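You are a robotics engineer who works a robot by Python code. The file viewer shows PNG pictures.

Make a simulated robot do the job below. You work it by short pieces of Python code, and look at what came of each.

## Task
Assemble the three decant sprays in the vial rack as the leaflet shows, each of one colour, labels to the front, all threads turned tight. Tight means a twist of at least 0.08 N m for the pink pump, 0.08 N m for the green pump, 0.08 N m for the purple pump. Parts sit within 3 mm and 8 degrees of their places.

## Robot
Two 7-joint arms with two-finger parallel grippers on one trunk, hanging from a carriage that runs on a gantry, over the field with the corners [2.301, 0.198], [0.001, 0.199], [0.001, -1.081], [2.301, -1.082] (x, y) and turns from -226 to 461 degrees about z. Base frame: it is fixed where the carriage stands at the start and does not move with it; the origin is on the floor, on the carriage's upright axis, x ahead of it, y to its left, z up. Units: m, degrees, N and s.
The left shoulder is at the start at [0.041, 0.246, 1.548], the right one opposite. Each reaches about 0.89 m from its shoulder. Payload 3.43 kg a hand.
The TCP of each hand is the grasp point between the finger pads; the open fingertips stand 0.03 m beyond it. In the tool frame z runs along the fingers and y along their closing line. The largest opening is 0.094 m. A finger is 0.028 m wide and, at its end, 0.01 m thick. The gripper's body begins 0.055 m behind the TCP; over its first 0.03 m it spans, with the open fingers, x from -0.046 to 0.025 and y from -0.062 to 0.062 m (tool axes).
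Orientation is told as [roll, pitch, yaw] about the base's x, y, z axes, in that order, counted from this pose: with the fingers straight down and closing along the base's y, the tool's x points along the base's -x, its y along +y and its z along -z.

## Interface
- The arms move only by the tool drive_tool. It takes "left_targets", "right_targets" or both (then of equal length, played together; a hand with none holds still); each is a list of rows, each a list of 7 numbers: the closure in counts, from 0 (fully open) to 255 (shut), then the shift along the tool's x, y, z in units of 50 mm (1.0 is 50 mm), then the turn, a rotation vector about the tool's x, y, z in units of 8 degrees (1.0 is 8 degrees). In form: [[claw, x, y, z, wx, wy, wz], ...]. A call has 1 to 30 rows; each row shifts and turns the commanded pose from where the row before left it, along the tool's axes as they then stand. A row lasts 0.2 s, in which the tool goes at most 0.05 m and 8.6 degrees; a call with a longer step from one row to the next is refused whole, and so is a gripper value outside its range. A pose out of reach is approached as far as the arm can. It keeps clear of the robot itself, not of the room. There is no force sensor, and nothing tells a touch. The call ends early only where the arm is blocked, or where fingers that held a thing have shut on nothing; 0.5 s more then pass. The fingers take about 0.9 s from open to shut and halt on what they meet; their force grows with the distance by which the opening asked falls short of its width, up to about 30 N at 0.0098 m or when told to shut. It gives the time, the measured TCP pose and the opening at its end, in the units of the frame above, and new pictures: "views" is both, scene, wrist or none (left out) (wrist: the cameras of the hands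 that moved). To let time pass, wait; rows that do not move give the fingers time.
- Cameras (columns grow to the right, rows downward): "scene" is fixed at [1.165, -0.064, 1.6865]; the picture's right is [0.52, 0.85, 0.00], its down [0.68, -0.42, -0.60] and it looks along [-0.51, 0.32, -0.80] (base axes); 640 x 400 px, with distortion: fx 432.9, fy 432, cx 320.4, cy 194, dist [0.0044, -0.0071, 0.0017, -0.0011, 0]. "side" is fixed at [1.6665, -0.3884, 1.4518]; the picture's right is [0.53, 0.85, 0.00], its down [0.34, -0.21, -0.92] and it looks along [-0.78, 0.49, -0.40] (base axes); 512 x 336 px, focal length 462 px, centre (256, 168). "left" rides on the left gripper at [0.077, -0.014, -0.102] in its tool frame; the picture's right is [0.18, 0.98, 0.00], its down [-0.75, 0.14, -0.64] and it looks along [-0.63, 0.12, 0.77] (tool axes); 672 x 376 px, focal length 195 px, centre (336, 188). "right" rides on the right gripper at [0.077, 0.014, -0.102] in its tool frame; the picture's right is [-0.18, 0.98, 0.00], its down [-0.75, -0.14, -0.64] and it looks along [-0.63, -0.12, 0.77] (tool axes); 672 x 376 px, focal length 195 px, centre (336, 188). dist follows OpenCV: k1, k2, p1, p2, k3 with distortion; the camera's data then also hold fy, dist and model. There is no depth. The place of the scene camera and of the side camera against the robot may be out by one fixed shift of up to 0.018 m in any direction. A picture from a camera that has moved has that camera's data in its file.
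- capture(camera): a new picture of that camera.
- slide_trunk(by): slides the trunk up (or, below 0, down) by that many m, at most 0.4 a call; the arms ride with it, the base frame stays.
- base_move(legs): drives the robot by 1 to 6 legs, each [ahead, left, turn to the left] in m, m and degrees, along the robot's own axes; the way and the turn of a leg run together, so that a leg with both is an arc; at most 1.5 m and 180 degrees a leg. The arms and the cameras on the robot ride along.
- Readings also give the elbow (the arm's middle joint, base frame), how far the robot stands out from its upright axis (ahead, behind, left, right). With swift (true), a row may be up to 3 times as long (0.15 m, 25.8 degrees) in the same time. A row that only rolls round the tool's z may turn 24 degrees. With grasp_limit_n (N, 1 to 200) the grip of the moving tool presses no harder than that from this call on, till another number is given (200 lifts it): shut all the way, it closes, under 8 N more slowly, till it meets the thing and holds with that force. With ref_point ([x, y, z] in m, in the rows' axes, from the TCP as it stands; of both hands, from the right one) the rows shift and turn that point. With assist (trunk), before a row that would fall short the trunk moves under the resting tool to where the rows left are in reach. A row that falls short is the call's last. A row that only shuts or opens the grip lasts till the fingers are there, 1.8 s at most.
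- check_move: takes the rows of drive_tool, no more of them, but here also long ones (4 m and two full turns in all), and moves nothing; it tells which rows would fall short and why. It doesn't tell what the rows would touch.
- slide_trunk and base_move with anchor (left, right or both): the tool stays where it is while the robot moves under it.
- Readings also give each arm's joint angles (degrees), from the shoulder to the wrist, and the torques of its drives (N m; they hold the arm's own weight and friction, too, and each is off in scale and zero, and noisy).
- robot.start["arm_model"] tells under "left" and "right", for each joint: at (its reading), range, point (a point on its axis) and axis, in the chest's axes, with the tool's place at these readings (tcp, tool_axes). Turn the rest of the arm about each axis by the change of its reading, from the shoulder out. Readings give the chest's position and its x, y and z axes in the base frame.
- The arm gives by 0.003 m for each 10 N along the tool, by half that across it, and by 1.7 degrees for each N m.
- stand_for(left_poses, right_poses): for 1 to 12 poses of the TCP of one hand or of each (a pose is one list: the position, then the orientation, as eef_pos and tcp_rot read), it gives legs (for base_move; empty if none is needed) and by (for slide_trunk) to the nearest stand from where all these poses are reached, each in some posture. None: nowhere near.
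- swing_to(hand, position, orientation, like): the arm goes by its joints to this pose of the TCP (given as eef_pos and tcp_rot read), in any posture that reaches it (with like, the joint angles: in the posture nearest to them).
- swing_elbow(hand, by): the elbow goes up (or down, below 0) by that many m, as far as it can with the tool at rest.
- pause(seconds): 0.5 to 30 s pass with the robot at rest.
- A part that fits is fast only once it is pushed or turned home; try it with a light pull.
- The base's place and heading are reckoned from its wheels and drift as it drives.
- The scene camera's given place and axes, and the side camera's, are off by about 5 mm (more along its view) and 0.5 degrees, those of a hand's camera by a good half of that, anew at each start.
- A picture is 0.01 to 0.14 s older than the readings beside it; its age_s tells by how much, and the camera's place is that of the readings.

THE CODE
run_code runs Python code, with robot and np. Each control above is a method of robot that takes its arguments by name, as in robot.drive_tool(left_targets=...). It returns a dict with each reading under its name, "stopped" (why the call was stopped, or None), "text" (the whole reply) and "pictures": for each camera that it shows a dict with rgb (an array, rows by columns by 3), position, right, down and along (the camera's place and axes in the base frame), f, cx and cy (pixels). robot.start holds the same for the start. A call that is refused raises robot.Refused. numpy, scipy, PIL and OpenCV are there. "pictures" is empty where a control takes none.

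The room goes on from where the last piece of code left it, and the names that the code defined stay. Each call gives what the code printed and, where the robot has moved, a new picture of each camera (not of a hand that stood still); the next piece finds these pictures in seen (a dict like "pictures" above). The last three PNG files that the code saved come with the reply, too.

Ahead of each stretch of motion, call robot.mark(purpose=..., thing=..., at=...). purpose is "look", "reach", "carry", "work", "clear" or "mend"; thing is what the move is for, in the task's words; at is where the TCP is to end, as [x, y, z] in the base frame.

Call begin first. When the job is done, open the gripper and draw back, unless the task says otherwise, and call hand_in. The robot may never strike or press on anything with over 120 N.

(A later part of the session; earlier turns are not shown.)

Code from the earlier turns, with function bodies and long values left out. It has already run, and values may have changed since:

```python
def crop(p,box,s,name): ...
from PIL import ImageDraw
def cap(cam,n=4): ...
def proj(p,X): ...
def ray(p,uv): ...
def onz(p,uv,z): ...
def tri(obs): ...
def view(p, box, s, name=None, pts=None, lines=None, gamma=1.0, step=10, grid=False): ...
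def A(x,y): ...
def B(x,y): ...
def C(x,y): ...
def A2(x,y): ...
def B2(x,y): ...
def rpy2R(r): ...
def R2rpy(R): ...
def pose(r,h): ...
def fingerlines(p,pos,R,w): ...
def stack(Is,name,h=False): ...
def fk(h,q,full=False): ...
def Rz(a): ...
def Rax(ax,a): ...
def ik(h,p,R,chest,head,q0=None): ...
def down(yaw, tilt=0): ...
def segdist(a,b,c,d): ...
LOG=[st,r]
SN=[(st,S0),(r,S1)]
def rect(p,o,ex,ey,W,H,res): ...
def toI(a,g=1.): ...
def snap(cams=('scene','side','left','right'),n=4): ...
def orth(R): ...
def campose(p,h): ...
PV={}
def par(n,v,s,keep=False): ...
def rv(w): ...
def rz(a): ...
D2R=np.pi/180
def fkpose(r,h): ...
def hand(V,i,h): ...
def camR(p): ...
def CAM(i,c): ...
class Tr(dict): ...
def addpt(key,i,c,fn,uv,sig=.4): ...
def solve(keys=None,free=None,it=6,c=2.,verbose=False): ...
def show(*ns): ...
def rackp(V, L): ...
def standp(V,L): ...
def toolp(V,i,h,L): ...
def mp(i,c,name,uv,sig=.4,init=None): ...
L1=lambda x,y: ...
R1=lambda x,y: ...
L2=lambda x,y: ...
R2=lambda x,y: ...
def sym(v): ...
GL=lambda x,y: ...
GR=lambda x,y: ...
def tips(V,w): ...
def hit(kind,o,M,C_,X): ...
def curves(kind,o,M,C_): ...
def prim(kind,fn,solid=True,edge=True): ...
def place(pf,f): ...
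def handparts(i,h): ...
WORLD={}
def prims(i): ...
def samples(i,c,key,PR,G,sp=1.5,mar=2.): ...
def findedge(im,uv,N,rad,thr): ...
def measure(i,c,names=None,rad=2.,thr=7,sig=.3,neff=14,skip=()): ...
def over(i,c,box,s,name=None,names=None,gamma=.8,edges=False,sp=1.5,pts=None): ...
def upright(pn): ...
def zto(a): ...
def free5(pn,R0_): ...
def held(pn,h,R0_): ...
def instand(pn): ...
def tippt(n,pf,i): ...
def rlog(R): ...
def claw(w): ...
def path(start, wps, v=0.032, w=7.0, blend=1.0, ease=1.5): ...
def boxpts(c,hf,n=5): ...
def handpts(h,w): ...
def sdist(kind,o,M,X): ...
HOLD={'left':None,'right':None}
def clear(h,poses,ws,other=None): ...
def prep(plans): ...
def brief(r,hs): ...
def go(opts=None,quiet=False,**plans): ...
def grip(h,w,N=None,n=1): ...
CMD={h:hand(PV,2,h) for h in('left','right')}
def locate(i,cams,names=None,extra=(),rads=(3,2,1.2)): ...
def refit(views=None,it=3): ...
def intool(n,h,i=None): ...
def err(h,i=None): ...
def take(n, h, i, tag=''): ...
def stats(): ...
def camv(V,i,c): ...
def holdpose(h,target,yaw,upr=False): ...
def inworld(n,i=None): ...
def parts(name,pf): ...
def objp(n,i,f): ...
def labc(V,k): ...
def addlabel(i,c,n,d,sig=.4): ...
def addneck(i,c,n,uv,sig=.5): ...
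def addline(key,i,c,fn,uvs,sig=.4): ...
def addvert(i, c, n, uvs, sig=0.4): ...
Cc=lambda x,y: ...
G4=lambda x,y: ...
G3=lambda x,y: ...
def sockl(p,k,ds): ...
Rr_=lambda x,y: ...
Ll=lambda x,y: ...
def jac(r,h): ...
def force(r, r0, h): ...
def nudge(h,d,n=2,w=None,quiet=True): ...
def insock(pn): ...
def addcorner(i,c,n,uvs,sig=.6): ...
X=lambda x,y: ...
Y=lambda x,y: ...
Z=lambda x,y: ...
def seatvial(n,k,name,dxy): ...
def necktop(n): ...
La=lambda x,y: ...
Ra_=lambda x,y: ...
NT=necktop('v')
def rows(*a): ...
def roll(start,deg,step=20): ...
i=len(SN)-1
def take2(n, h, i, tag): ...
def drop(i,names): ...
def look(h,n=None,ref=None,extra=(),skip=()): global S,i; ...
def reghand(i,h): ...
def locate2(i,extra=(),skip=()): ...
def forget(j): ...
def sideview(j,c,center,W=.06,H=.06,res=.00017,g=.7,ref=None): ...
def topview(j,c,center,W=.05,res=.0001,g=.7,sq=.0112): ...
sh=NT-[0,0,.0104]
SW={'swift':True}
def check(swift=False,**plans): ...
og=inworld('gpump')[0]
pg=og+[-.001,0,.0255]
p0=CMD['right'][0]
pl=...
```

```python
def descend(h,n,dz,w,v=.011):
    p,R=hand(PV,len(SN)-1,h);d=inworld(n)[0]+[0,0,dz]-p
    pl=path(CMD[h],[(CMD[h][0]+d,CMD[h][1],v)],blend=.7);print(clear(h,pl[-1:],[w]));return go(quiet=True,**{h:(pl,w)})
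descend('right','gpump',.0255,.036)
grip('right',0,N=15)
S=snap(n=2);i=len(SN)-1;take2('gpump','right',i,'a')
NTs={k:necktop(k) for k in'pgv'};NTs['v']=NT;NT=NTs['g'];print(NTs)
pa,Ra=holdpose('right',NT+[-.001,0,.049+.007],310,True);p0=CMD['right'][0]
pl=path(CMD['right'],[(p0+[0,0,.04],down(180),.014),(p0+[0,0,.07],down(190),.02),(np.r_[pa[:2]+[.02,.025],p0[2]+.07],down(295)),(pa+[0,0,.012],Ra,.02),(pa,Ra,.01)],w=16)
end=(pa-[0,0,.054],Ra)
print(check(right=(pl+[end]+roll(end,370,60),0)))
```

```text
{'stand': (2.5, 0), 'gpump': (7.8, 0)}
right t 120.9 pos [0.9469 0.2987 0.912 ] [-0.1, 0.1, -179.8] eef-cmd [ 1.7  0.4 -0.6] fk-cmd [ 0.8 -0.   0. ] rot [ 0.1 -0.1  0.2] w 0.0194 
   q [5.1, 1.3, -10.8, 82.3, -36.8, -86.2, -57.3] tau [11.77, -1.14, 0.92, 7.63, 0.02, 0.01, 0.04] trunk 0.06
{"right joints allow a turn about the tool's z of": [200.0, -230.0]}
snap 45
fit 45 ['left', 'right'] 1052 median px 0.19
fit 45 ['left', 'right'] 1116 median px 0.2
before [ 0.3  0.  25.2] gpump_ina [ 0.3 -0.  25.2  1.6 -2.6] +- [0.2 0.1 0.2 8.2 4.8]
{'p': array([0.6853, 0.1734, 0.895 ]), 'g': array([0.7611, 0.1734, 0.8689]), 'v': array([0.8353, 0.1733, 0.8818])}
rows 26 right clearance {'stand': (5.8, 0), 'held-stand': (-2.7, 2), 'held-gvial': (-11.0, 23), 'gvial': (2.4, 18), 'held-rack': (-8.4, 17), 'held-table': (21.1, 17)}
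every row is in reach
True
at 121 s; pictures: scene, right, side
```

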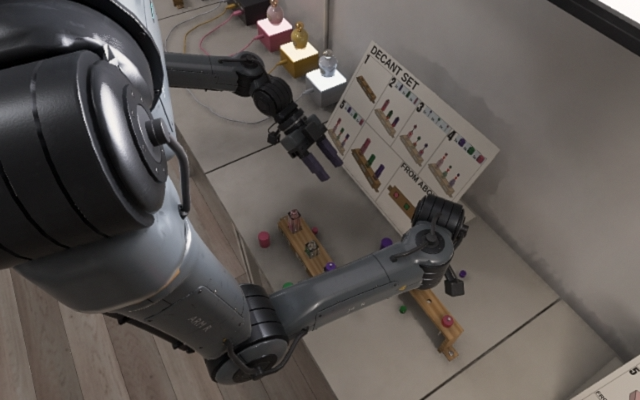

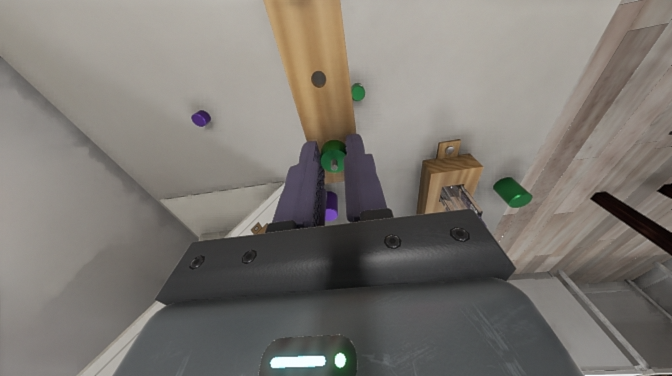

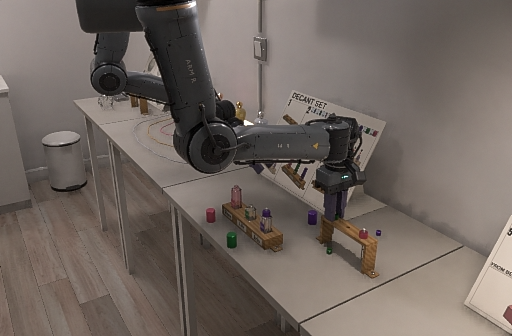

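```python
robot.mark(purpose='carry',thing='green pump',at=end[0].tolist())
go(opts=SW,right=(pl,0))
look('right','gpump',NT,extra=['gpump_ina']);o,a=inworld('gpump');print('tip',(o-a*PV['leng']-NT)*1000)
stack([sideview(i,'left',NT+[0,0,.02],H=.09,res=.00013),over(i,'right',(290,95,380,190),7,sp=3,gamma=.7)],'a.png',True)
```

```text
right t 124.6 pos [0.7628 0.1737 0.9498] [0.0, -0.1, -50.1] eef-cmd [ 2.5  0.6 -0.3] fk-cmd [0.9 0.3 0.2] rot [-0.08 -0.06 -0.1 ] w 0.0194 
   q [-6.9, -3.4, -29.8, 96.8, -68.0, -96.9, -137.3] tau [6.11, -6.3, -0.38, 7.16, 0.04, 0.02, 0.06] trunk 0.06
{"right joints allow a turn about the tool's z of": [360.0, -40.0]}
snap 46
fit 46 ['left', 'right'] 1687 median px 0.16
gpump rel [-0.01  1.28 56.33] axis [0.0054 0.0084 1.    ] err [1.32 1.01 0.41]
tip [-0.2733  0.8658  7.131 ]
at 125 s; pictures: scene, right, side, a.png
```

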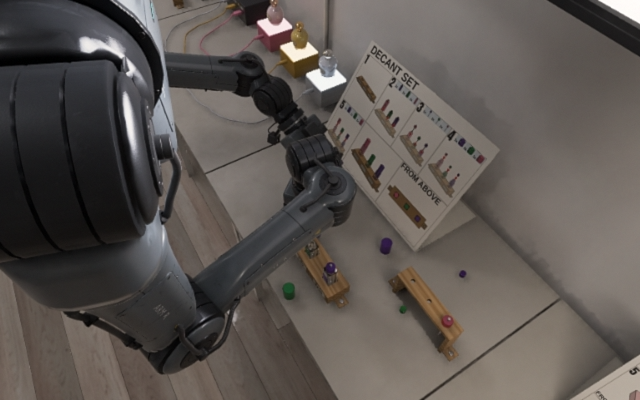

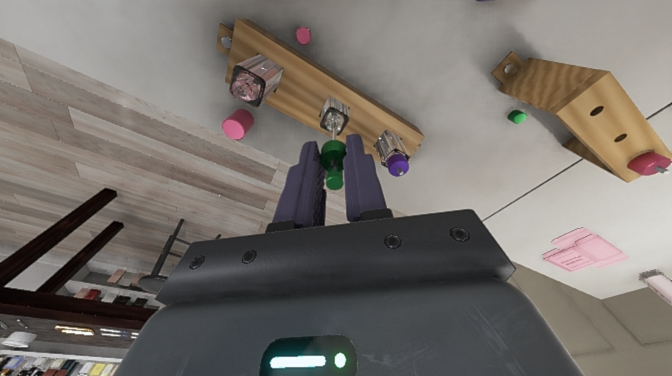

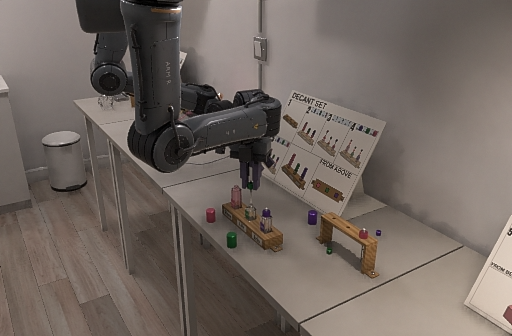

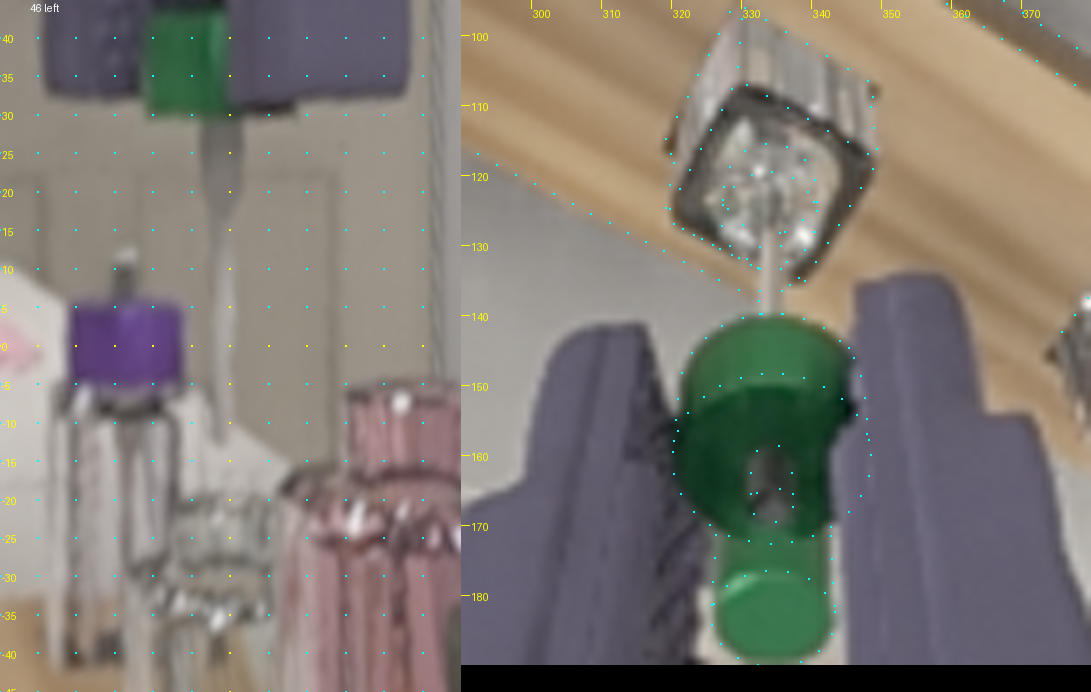

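```python
r0=LOG[-1];p0,Ra=CMD['right'];z=inworld('gpump')[0][2]-NT[2];d=np.array([0,-.0009,0])
pl=path(CMD['right'],[(p0+d+[0,0,-.004],Ra,.004),(p0+d+[0,0,-z+.012],Ra,.013),(p0+d+[0,0,-z+.0012],Ra,.004)],blend=.7)
r=go(right=(pl,0));print(force(r,r0,'right'))
look('right','gpump',NT)
stack([sideview(i,'left',NT,res=.00012),over(i,'right',(290,105,380,190),6,sp=3,gamma=.7)],'a.png',True)
```

```text
right t 126.7 pos [0.7618 0.1741 0.8993] [0.1, 0.0, -50.3] eef-cmd [1.5 1.9 4.3] fk-cmd [-0.8  1.6  4.3] rot [ 0.06 -0.08 -0.3 ] w 0.0196 
   q [3.7, 6.5, -46.0, 88.1, -59.9, -81.9, -128.8] tau [5.87, -1.93, 1.42, 3.32, 0.25, 0.36, 0.02] trunk 0.06
{"right joints allow a turn about the tool's z of": [270.0, -130.0]}
[ -0.3   5.  -15.7]
snap 47
fit 47 ['left', 'right'] 1548 median px 0.21
gpump rel [-1.12  1.16  5.02] axis [0.0068 0.0073 1.    ] err [0.24 1.76 4.23]
at 127 s; pictures: scene, right, side, a.png
```

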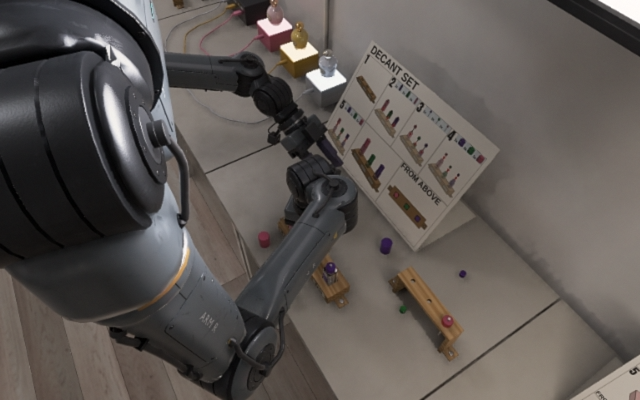

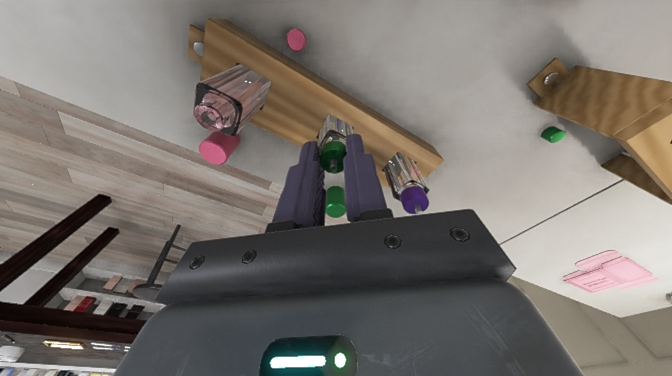

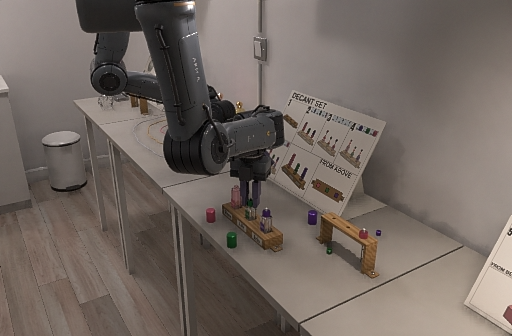

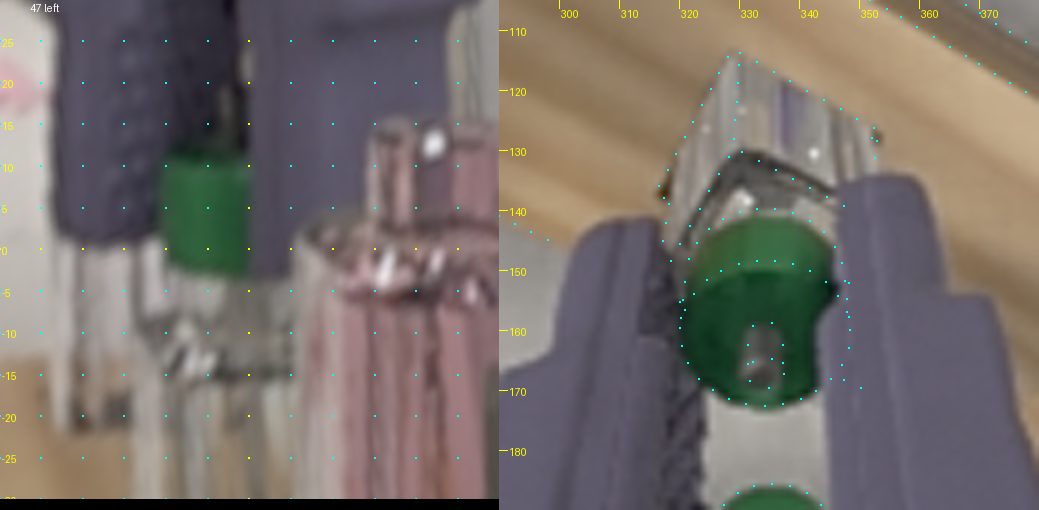

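```python
r=nudge('right',[.0004,-.0005,.0029]);print(force(r,r0,'right'))
look('right','gpump',NT)
stack([sideview(44,'left',NT,res=.00012),sideview(i,'left',NT,res=.00012),topview(i,'right',NT-[0,0,.0104])],'a.png',True)
stack([sideview(31,'right',NT,res=.00012),topview(46,'right',NT-[0,0,.0104]),topview(47,'right',NT-[0,0,.0104])],'b.png',True)
```

```text
[2.  1.  0.7]
snap 48
fit 48 ['left', 'right'] 1560 median px 0.22
gpump rel [ 0.18 -0.34  2.68] axis [0.0085 0.0093 0.9999] err [ 1.19  0.81 -1.02]
at 127 s; pictures: scene, side, a.png, b.png
```

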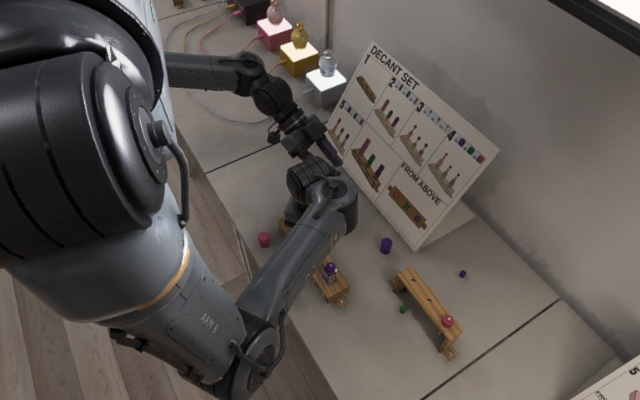

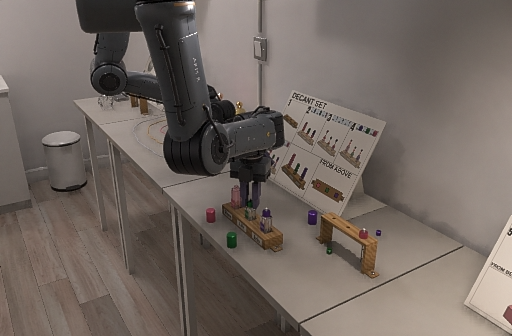

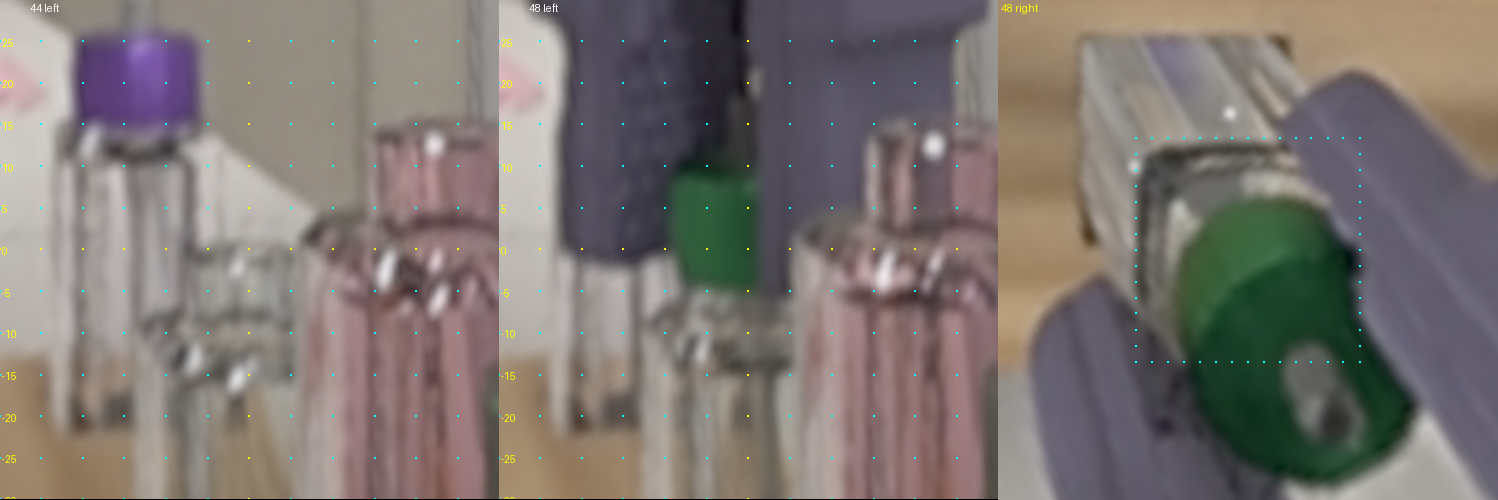

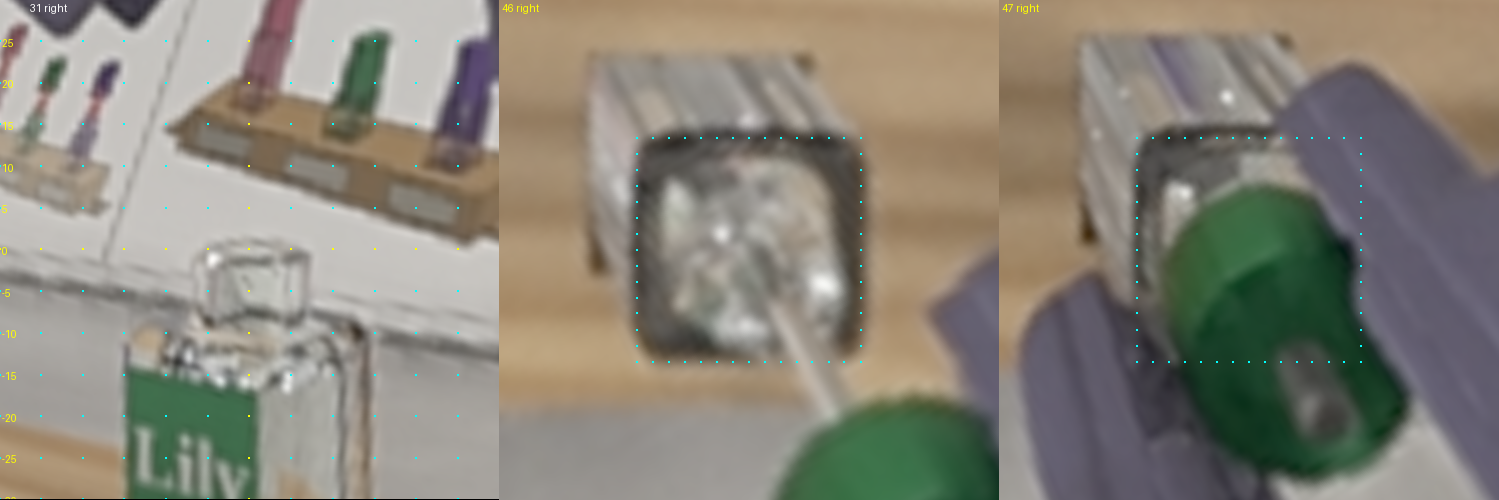

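```python
def helix(start,deg,dz,step=22):
    n=int(np.ceil(abs(deg)/step))+1;w=np.ones(n);w[0]=w[-1]=.5;f=np.cumsum(w)/w.sum()
    return [(start[0]+np.array([0,0,dz])*x,start[1]@rz(x*deg*D2R)) for x in f]
robot.mark(purpose='work',thing='green pump',at=(CMD['right'][0]-[0,0,.005]).tolist())
s=(CMD['right'][0]+[0,.0003,-.0015],CMD['right'][1]);pl=[s]+helix(s,370,-.0026)
assert check(right=(pl,0))
go(opts=SW,right=(pl,0))
look('right','gpump',NT,skip=['gpump'])
stack([sideview(j,'left',NT,res=.00012) for j in(48,i)]+[topview(i,'right',NT-[0,0,.0104])],'a.png',True)
```

```text
rows 19 right clearance {'gvial': (1.6, 7), 'held-rack': (-10.8, 18), 'held-gvial': (-11.0, 8), 'held-table': (18.7, 18)}
every row is in reach
right t 131.6 pos [0.7612 0.1728 0.8939] [0.1, 0.1, -60.2] eef-cmd [0.5 0.8 0.1] fk-cmd [ 1.1 -0.3  0.1] rot [ 0.14 -0.04 -0.2 ] w 0.0191 
   q [-9.9, -8.9, -46.2, 85.4, 69.2, -75.6, 112.5] tau [2.23, -6.6, -0.65, 5.22, 0.2, -0.05, 0.06] trunk 0.06
{"right joints allow a turn about the tool's z of": [0.0, -360.0]}
snap 49
fit 49 ['left', 'right'] 1371 median px 0.26
gpump rel [-0.46 -0.86 -0.8 ] axis [0.0071 0.0037 1.    ] err [ 0.38 -0.21 -0.4 ]
at 132 s; pictures: scene, right, side, a.png
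```

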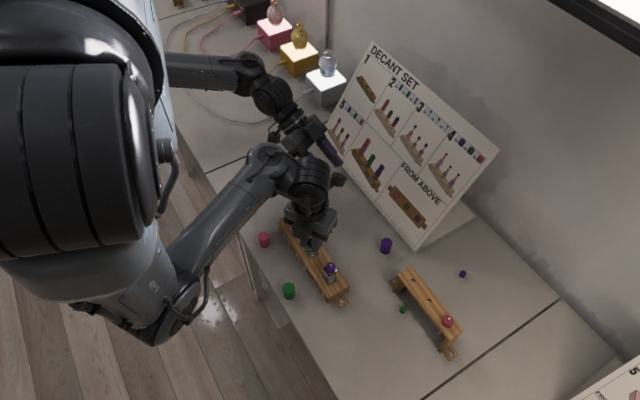

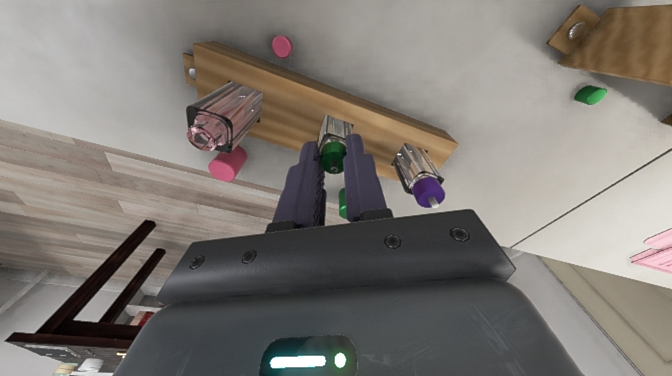

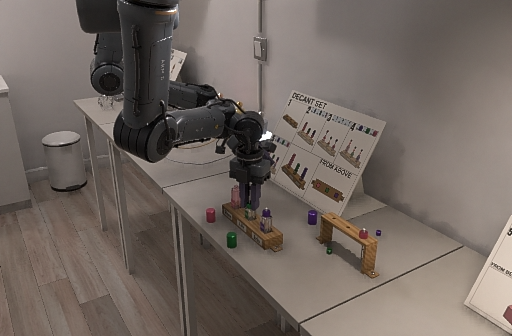

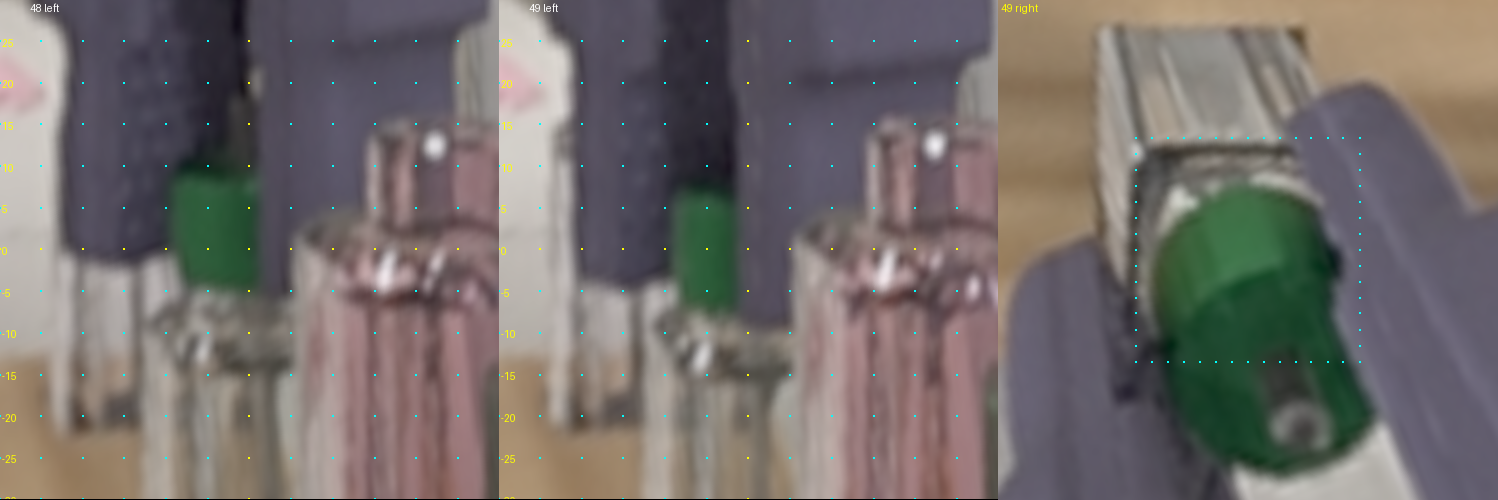

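```python
forget(49)
grip('right',.029)
s=(CMD['right'][0]+[0,.0005,.0015],CMD['right'][1]);pl=[s]+roll(s,-385,24)
assert check(right=(pl+roll(pl[-1],385,45),.029))
go(right=(pl,.029),quiet=True)
grip('right',0,N=22)
look('right',skip=['gpump']);print(np.round((hand(PV,i,'right')[0]-NT)*1000,2));ja=i
go(opts=SW,right=(helix(CMD['right'],361,-.0026),0))
for k in range(2):
    p,R=CMD['right'];r=go(right=([(p,R@rz(12*D2R))],0))
look('right',skip=['gpump']);print(np.round((hand(PV,i,'right')[0]-NT)*1000,2))
stack([sideview(j,'left',NT,res=.00012) for j in(ja,i)]+[topview(i,'right',NT-[0,0,.0104])],'a.png',True)
```

```text
right t 132.6 pos [0.7627 0.1712 0.8927] [0.0, 0.1, -59.9] eef-cmd [ 2.  -0.8 -1.1] fk-cmd [ 1.2 -0.8 -1.2] rot [0.09 0.05 0.1 ] w 0.0294 
   q [-10.2, -9.0, -45.8, 85.4, 68.5, -75.3, 112.4] tau [4.85, -8.03, -1.97, 6.85, -0.1, -0.05, -0.01] trunk 0.06
{"right joints allow a turn about the tool's z of": [0.0, -360.0]}
rows 29 right clearance {'gvial': (6.7, 1), 'held-rack': (-9.3, 0), 'held-gvial': (-10.9, 9), 'held-table': (20.2, 0)}
every row is in reach
right t 138.4 pos [0.7618 0.1723 0.8943] [-0.1, 0.1, -34.9] eef-cmd [ 1.1 -0.2 -1. ] fk-cmd [ 1.4 -0.3 -1.3] rot [-0.02  0.14  0.1 ] w 0.0194 
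   q [29.9, 11.8, -78.8, 84.4, -73.0, -56.7, -102.7] tau [11.55, -3.95, 5.32, 5.79, -0.04, -0.02, 0.03] trunk 0.06
{"right joints allow a turn about the tool's z of": [360.0, -110.0]}
snap 50
fit 50 ['left', 'right'] 1682 median px 0.19
err [ 1.22  0.01 -1.61]
[ 0.84 -0.85 24.78]
right t 142.4 pos [0.7626 0.1713 0.8917] [-0.3, 0.2, -36.4] eef-cmd [ 1.9 -1.2 -1. ] fk-cmd [ 1.1 -1.1 -0.8] rot [-0.12  0.34 -0.4 ] w 0.0193 
   q [-8.6, -4.6, -49.3, 86.9, 60.6, -79.4, 100.4] tau [2.64, -6.46, -0.38, 6.16, -0.01, -0.28, 0.1] trunk 0.06
{"right joints allow a turn about the tool's z of": [20.0, -360.0]}
right t 143.2 pos [0.7626 0.171  0.8916] [-0.3, 0.1, -48.3] eef-cmd [ 1.9 -1.5 -1.1] fk-cmd [ 1.7 -1.1 -0.8] rot [-0.13  0.29 -0.3 ] w 0.0193 
   q [-9.5, -7.2, -47.1, 85.9, 65.4, -77.3, 105.3] tau [2.47, -6.48, -1.14, 5.76, 0.15, -0.31, 0.01] trunk 0.06
{"right joints allow a turn about the tool's z of": [0.0, -360.0]}
right t 143.9 pos [0.7623 0.1711 0.8915] [-0.4, -0.2, -60.4] eef-cmd [ 1.6 -1.4 -1.2] fk-cmd [ 1.4 -1.2 -1.8] rot [-0.37  0.25 -0.4 ] w 0.0193 
   q [-10.0, -9.0, -45.5, 85.0, 67.7, -75.9, 113.4] tau [2.35, -6.77, -0.47, 5.42, 0.14, -0.12, -0.03] trunk 0.06
{"right joints allow a turn about the tool's z of": [0.0, -360.0]}
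snap 51
fit 51 ['left', 'right'] 1390 median px 0.28
err [ 0.79 -0.62 -1.17]
[ 0.41 -1.47 22.62]
at 144 s; pictures: scene, side, a.png
```

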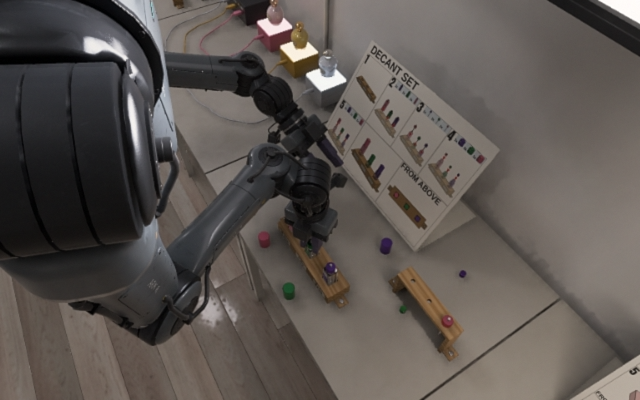

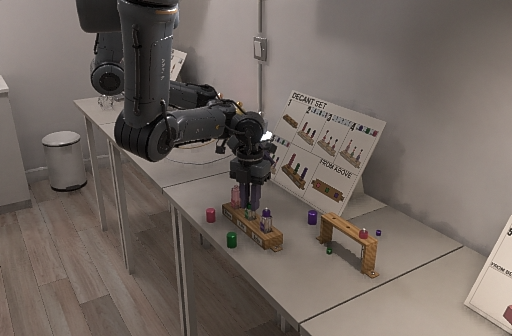

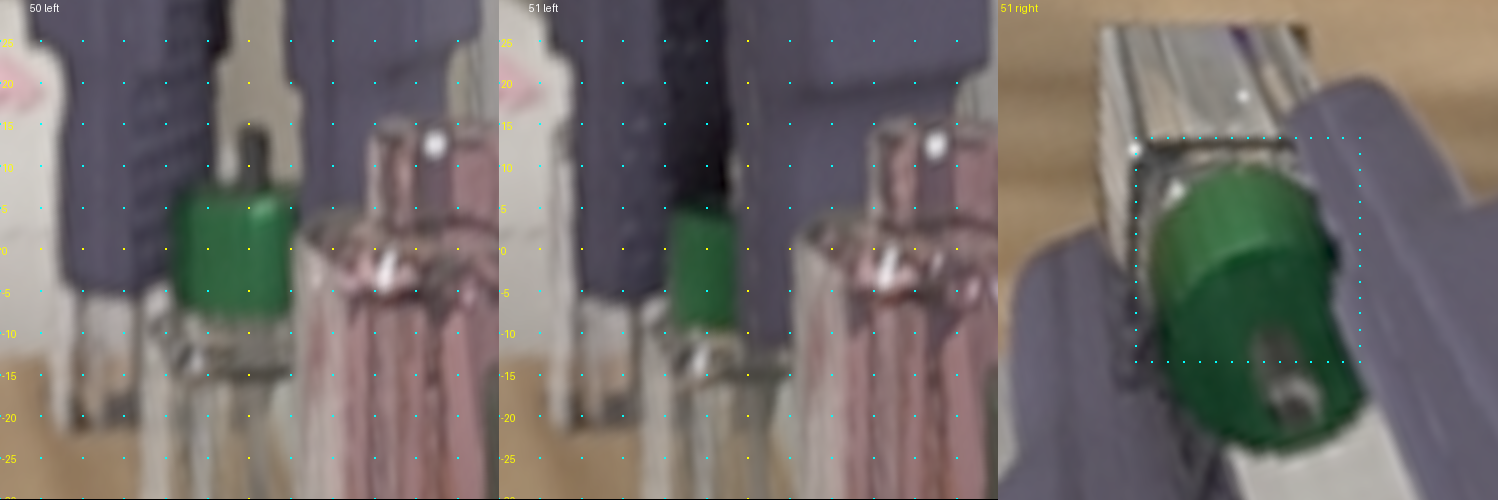

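```python
forget(51)
grip('right',.029)
s=(CMD['right'][0]+[-.0003,.0008,.002],CMD['right'][1]);pl=[s]+roll(s,-170,24)
go(right=(pl,.029),quiet=True)
rg=grip('right',0,N=24)
def snug(first,maxdeg,step=15):
    done=0;hits=0;w0=LOG[-1]['right_gripper_width']
    while done+step<=maxdeg and hits<2:
        d=first if done==0 else step;p,R=CMD['right']
        r=go(quiet=True,right=(roll(CMD['right'],d) if d>20 else [(p,R@rz(d*D2R))],0));done+=d
        t=r['right_joint torques'];m=.35*t[4]+.65*t[6]-.02;hits+=m>.12
        print(done,'J5',t[4],'J7',t[6],'twist',round(m,2),'w',r['right_gripper_width'])
    return hits
print(snug(45,150))
look('right',skip=['gpump']);print(np.round((hand(PV,i,'right')[0]-NT)*1000,2))
stack([sideview(j,'left',NT,res=.00012) for j in(51,i)]+[topview(i,'right',NT-[0,0,.0104])],'a.png',True)
```

```text
right t 145.4 pos [0.7606 0.1736 0.8917] [0.1, 0.1, -59.8] eef-cmd [-0.1  1.1 -1. ] fk-cmd [ 0.2  0.6 -1.8] rot [ 0.14 -0.04  0.2 ] w 0.0292 
   q [-10.0, -9.2, -45.6, 84.8, 67.5, -75.2, 113.2] tau [4.61, -7.66, -1.57, 6.41, 0.1, -0.13, 0.07] trunk 0.06
{"right joints allow a turn about the tool's z of": [0.0, -360.0]}
right t 149.3 pos [0.7602 0.1737 0.893 ] [0.0, 0.1, 110.0] eef-cmd [-0.2  0.4 -1.7] fk-cmd [-0.4 -0.7 -1.8] rot [-0.09 -0.03 -0.  ] w 0.0194 
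   q [-5.1, 6.5, -47.5, 92.8, -7.6, -84.8, 20.7] tau [5.21, -4.88, 0.78, 7.73, 0.02, -0.15, 0.0] trunk 0.06
{"right joints allow a turn about the tool's z of": [170.0, -330.0]}
45 J5 0.19 J7 0.23 twist 0.2 w 0.0195
60 J5 0.26 J7 0.03 twist 0.09 w 0.0193
75 J5 0.4 J7 0.24 twist 0.28 w 0.0194
2
snap 52
fit 52 ['left', 'right'] 1013 median px 0.19
err [ 0.41 -0.5  -1.87]
[-0.27 -0.56 23.92]
at 152 s; pictures: scene, right, side, a.png
```

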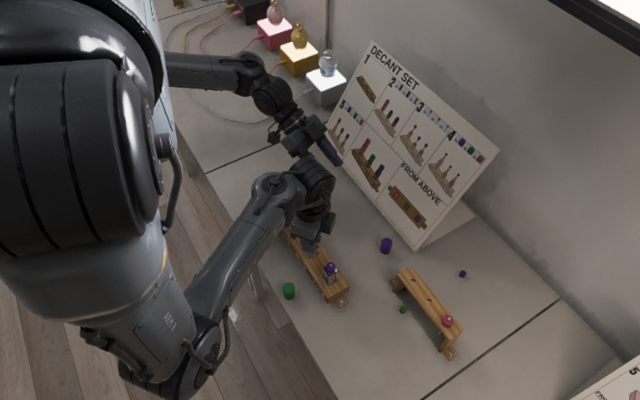

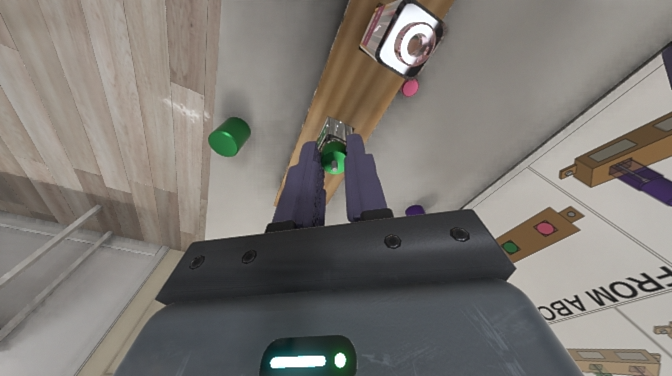

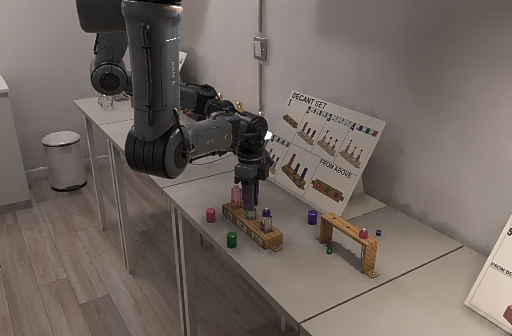

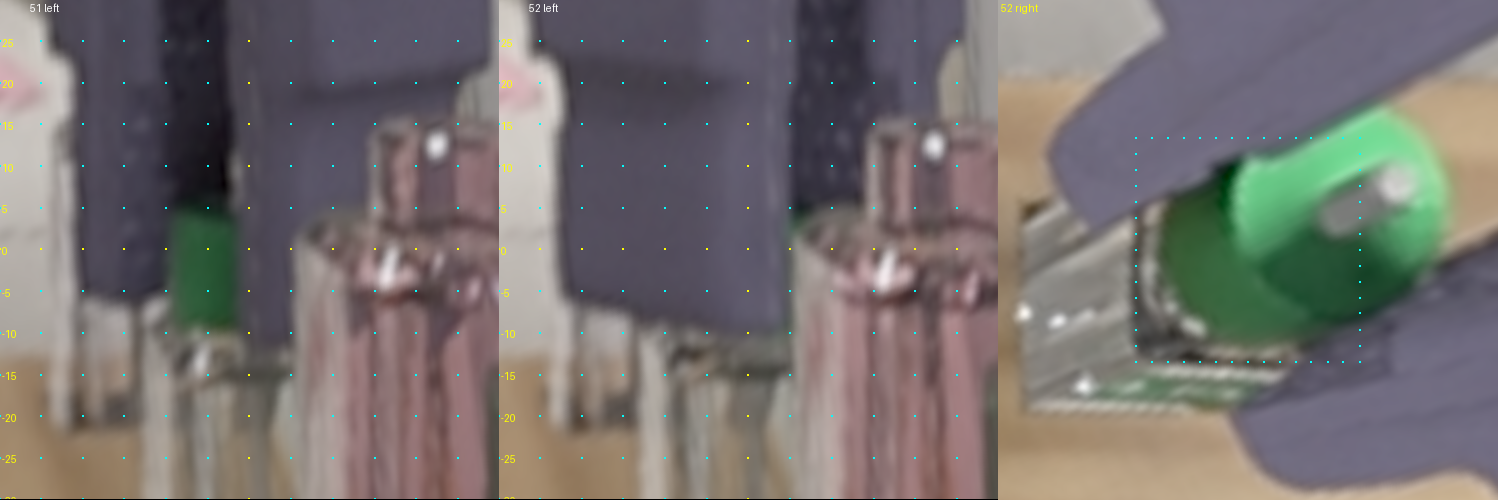

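```python
robot.mark(purpose='clear',thing='green pump',at=(CMD['right'][0]+[0,0,.05]).tolist())
grip('right',.036);HOLD['right']=None
par('gpump2',np.r_[NT+[0,0,-.0026],0,0],[.001,.001,.0007,.01,.01]);WORLD['gpump']=free5('gpump2',np.eye(3))
par('lenp',.0735,.002)
op=inworld('ppump')[0];pg=op+[-.001,0,.0255];p0=CMD['right'][0]
pl=path(CMD['right'],[(p0+[0,0,.06],down(45),.018),(pg+[0,0,.048],down(150)),(pg+[0,0,.022],down(160),.012)],w=18)
assert check(right=(pl,.036))
robot.mark(purpose='reach',thing='pink pump',at=pg.tolist())
go(opts=SW,right=(pl,.036))
look('right',extra=['ppump0','gpump2']);print(intool('ppump','right'),inworld('gpump')[0]-NT)
stack([sideview(i,'left',NT,res=.00012),over(i,'right',(290,105,380,190),6,sp=3,gamma=.7),over(29,'right',(100,60,170,165),5,sp=3)],'a.png',True)
```

```text
right t 152.6 pos [0.7615 0.1727 0.8923] [0.0, 0.0, 35.2] eef-cmd [ 1.1 -0.6 -2.4] fk-cmd [ 1.4 -1.3 -2.3] rot [0.  0.  0.2] w 0.0366 
   q [-7.0, 3.6, -51.3, 91.8, 29.5, -83.7, 62.1] tau [5.68, -6.14, 0.06, 7.03, -0.12, -0.03, 0.01] trunk 0.06
{"right joints allow a turn about the tool's z of": [90.0, -360.0]}
rows 18 right clearance {'gpump': (7.8, 0), 'gvial': (11.1, 0), 'ppump': (13.6, 17), 'stand': (23.8, 17)}
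every row is in reach
right t 156.6 pos [1.0438 0.2974 0.9332] [-0.2, 0.0, 160.2] eef-cmd [-1.  -0.5 -0.7] fk-cmd [-0.1 -1.3 -2. ] rot [ 0.19 -0.07  0.2 ] w 0.0366 
   q [5.4, 0.5, 4.5, 84.5, -33.4, -89.8, -55.9] tau [12.82, 1.34, 0.66, 7.18, 0.05, -0.02, 0.05] trunk 0.06
{"right joints allow a turn about the tool's z of": [260.0, -200.0]}
snap 53
fit 53 ['left', 'right'] 1025 median px 0.17
err [-0.07 -1.64 -1.42]
(array([ 0.0001, -0.0019,  0.0461]), array([ 0.0019, -0.0027, -1.    ])) [-0.      0.     -0.0025]
at 157 s; pictures: scene, right, side, a.png
```

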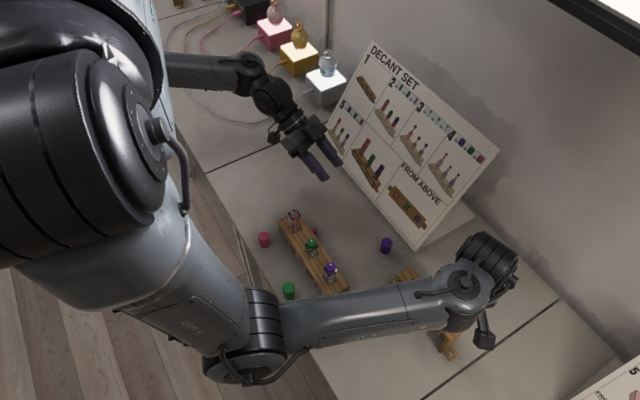

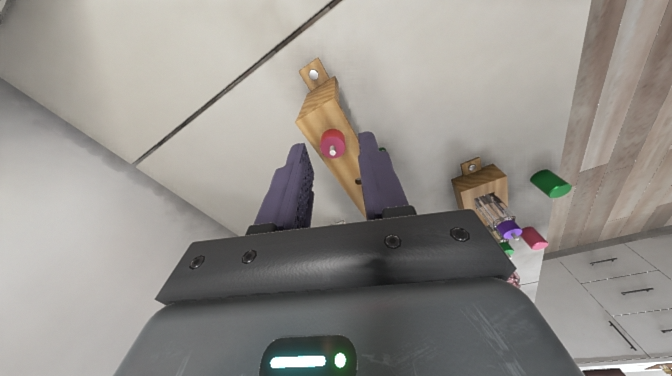

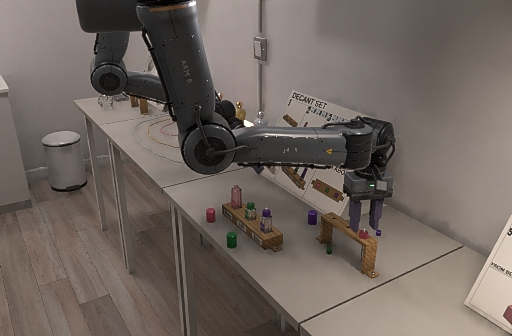

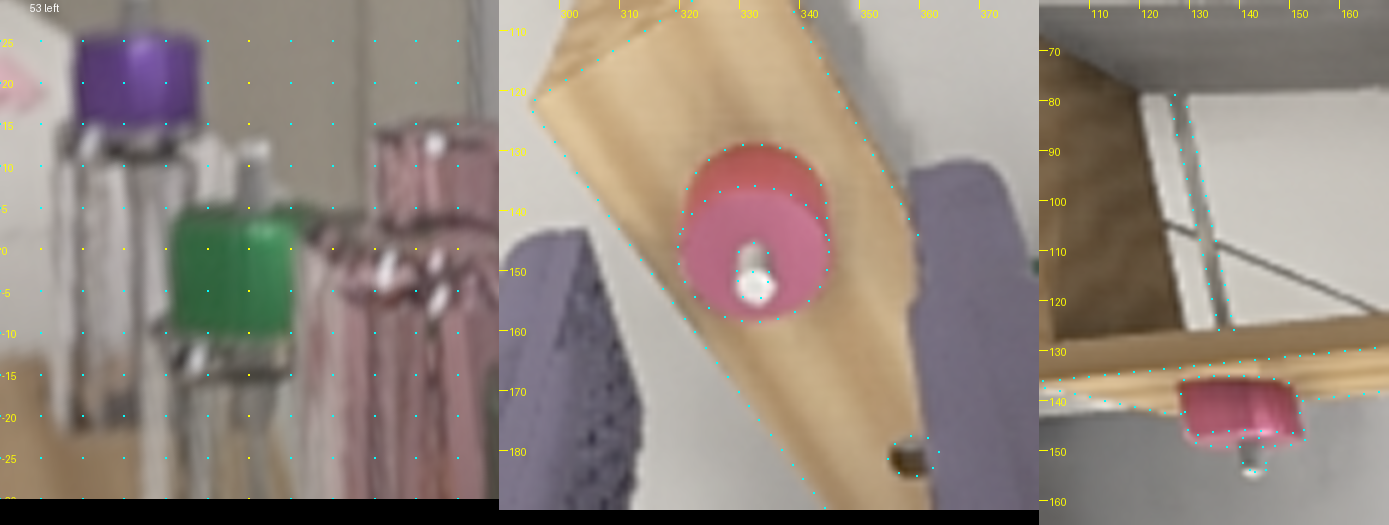

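```python
descend('right','ppump',.0255,.036)
grip('right',0,N=15)
S=snap(n=2);i=len(SN)-1;take2('ppump','right',i,'a')
NT=NTs['p']
for yaw,st_ in((300,330),(280,280)):
    pa,Ra=holdpose('right',NT+[-.001,0,.0735+.007],yaw,True);p0=CMD['right'][0]
    pl=path(CMD['right'],[(p0+[0,0,.06],down(160),.016),(p0+[0,0,.096],down(165),.02),(np.r_[pa[:2]+[.025,.008],p0[2]+.098],down(yaw-8)),(pa,Ra,.012)],w=16)
    end=(pa-[0,0,.078],Ra)
    print(check(right=(pl+[end]+roll(end,st_,70),0)))
stack([topview(j,'right',NT,sq=.0065) for j in(46,50,52)],'a.png',True)
```

```text
{'stand': (3.2, 0), 'ppump': (6.6, 0)}
right t 159.2 pos [1.0458 0.2992 0.9104] [-0.2, 0.0, 160.1] eef-cmd [ 0.1 -0.5 -3. ] fk-cmd [-0.  -0.4 -2.5] rot [ 0.19 -0.07  0.1 ] w 0.0193 
   q [6.3, 2.5, 2.0, 80.1, -32.1, -85.7, -55.0] tau [13.03, 1.41, 0.97, 7.32, 0.16, 0.0, 0.04] trunk 0.06
{"right joints allow a turn about the tool's z of": [210.0, -240.0]}
snap 54
fit 54 ['left', 'right'] 887 median px 0.17
fit 54 ['left', 'right'] 947 median px 0.19
before [ 0.   0.5 24.7] ppump_ina [-0.6 -0.3 24.8 -3.2 -2.6] +- [0.2 0.1 0.2 8.4 4.7]
rows 29 right clearance {'stand': (7.2, 0), 'held-stand': (-2.7, 4), 'held-table': (18.4, 0), 'held-pvial': (-11.0, 24), 'pvial': (2.0, 26), 'otherhand': (-10.3, 28), 'held-rack': (-6.1, 22)}
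every row is in reach
True
rows 28 right clearance {'stand': (7.2, 0), 'held-stand': (-2.7, 4), 'held-table': (18.4, 0), 'held-pvial': (-11.0, 25), 'pvial': (2.2, 23), 'held-rack': (-6.1, 22), 'otherhand': (-0.8, 27)}
every row is in reach
True
at 159 s; pictures: scene, right, side, a.png
```

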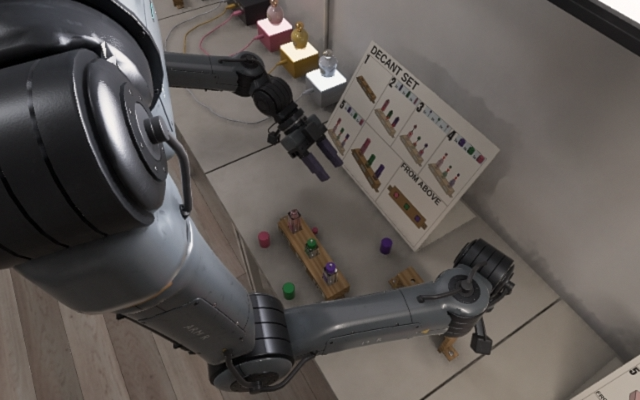

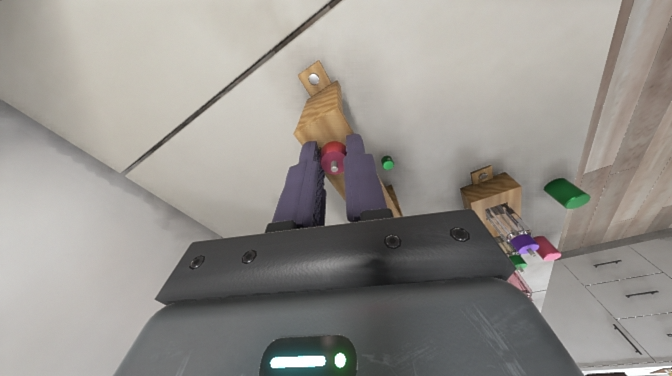

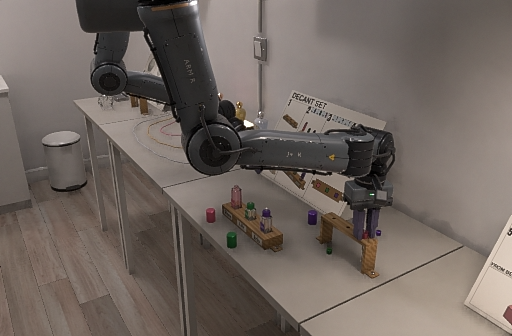

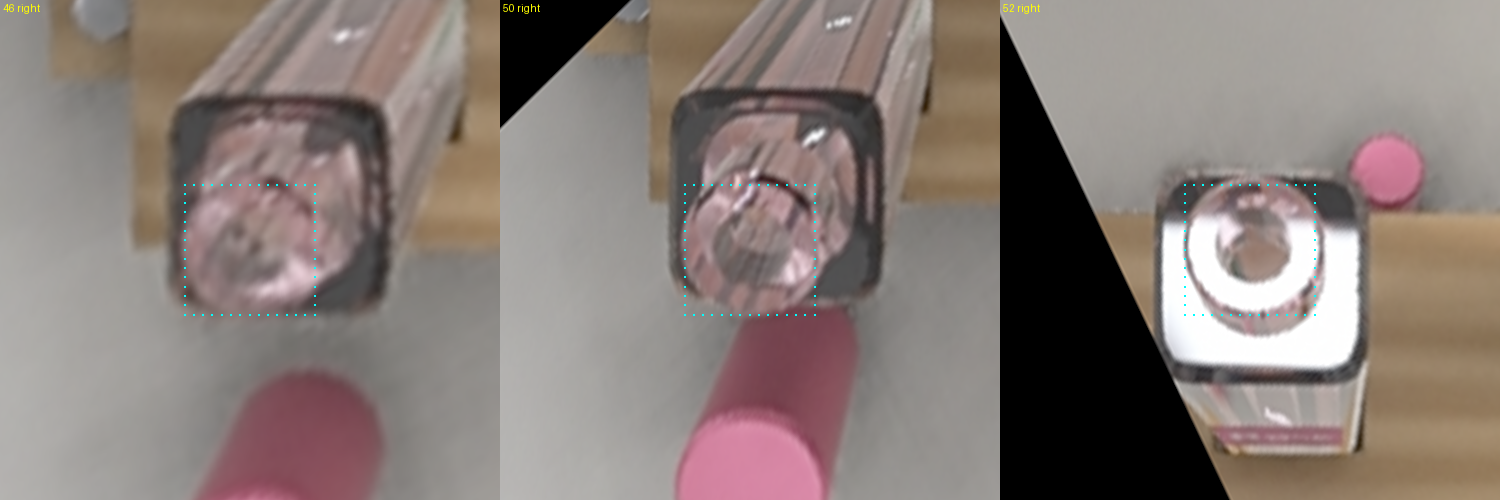

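```python
NT=NTs['p']=NTs['p']+[.0003,.0003,0]
pa,Ra=holdpose('right',NT+[-.001,0,.0735+.009],295,True);p0=CMD['right'][0]
pl=path(CMD['right'],[(p0+[0,0,.06],down(160),.016),(p0+[0,0,.096],down(165),.02),(np.r_[pa[:2]+[.025,.008],p0[2]+.098],down(287)),(pa,Ra,.012)],w=16)
end=(pa-[0,0,.078],Ra)
assert check(right=(pl+[end]+roll(end,270,70),0))
robot.mark(purpose='carry',thing='pink pump',at=end[0].tolist())
go(opts=SW,right=(pl,0))
look('right','ppump',NT,extra=['ppump_ina']);o,a=inworld('ppump');print('tip',(o-a*PV['lenp']-NT)*1000)
stack([sideview(i,'left',NT+[0,0,.035],H=.11,res=.00015),over(i,'right',(290,80,380,190),6,sp=3,gamma=.7)],'a.png',True)
```

```text
rows 27 right clearance {'stand': (7.5, 0), 'held-stand': (-2.9, 3), 'held-table': (18.8, 0), 'held-pvial': (-11.0, 25), 'pvial': (2.0, 26), 'otherhand': (22.8, 21), 'held-rack': (-4.1, 21)}
every row is in reach
right t 163.7 pos [0.6855 0.1727 0.9994] [-0.2, -0.2, -64.8] eef-cmd [ 0.9 -1.6 -2.8] fk-cmd [ 1.2 -0.9 -2.1] rot [-0.27  0.1   0.2 ] w 0.0194 
   q [-7.5, -9.6, -39.0, 98.8, -53.2, -104.9, -129.1] tau [4.88, -8.56, -1.1, 7.26, -0.08, 0.04, -0.03] trunk 0.06
{"right joints allow a turn about the tool's z of": [130.0, 0.0]}
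snap 55
fit 55 ['left', 'right'] 1576 median px 0.18
ppump rel [ 1.16  0.27 80.41] axis [0.0152 0.0156 0.9998] err [ 2.25 -0.29 -2.48]
tip [ 0.0431 -0.8759  6.9268]
at 164 s; pictures: scene, right, side, a.png
```

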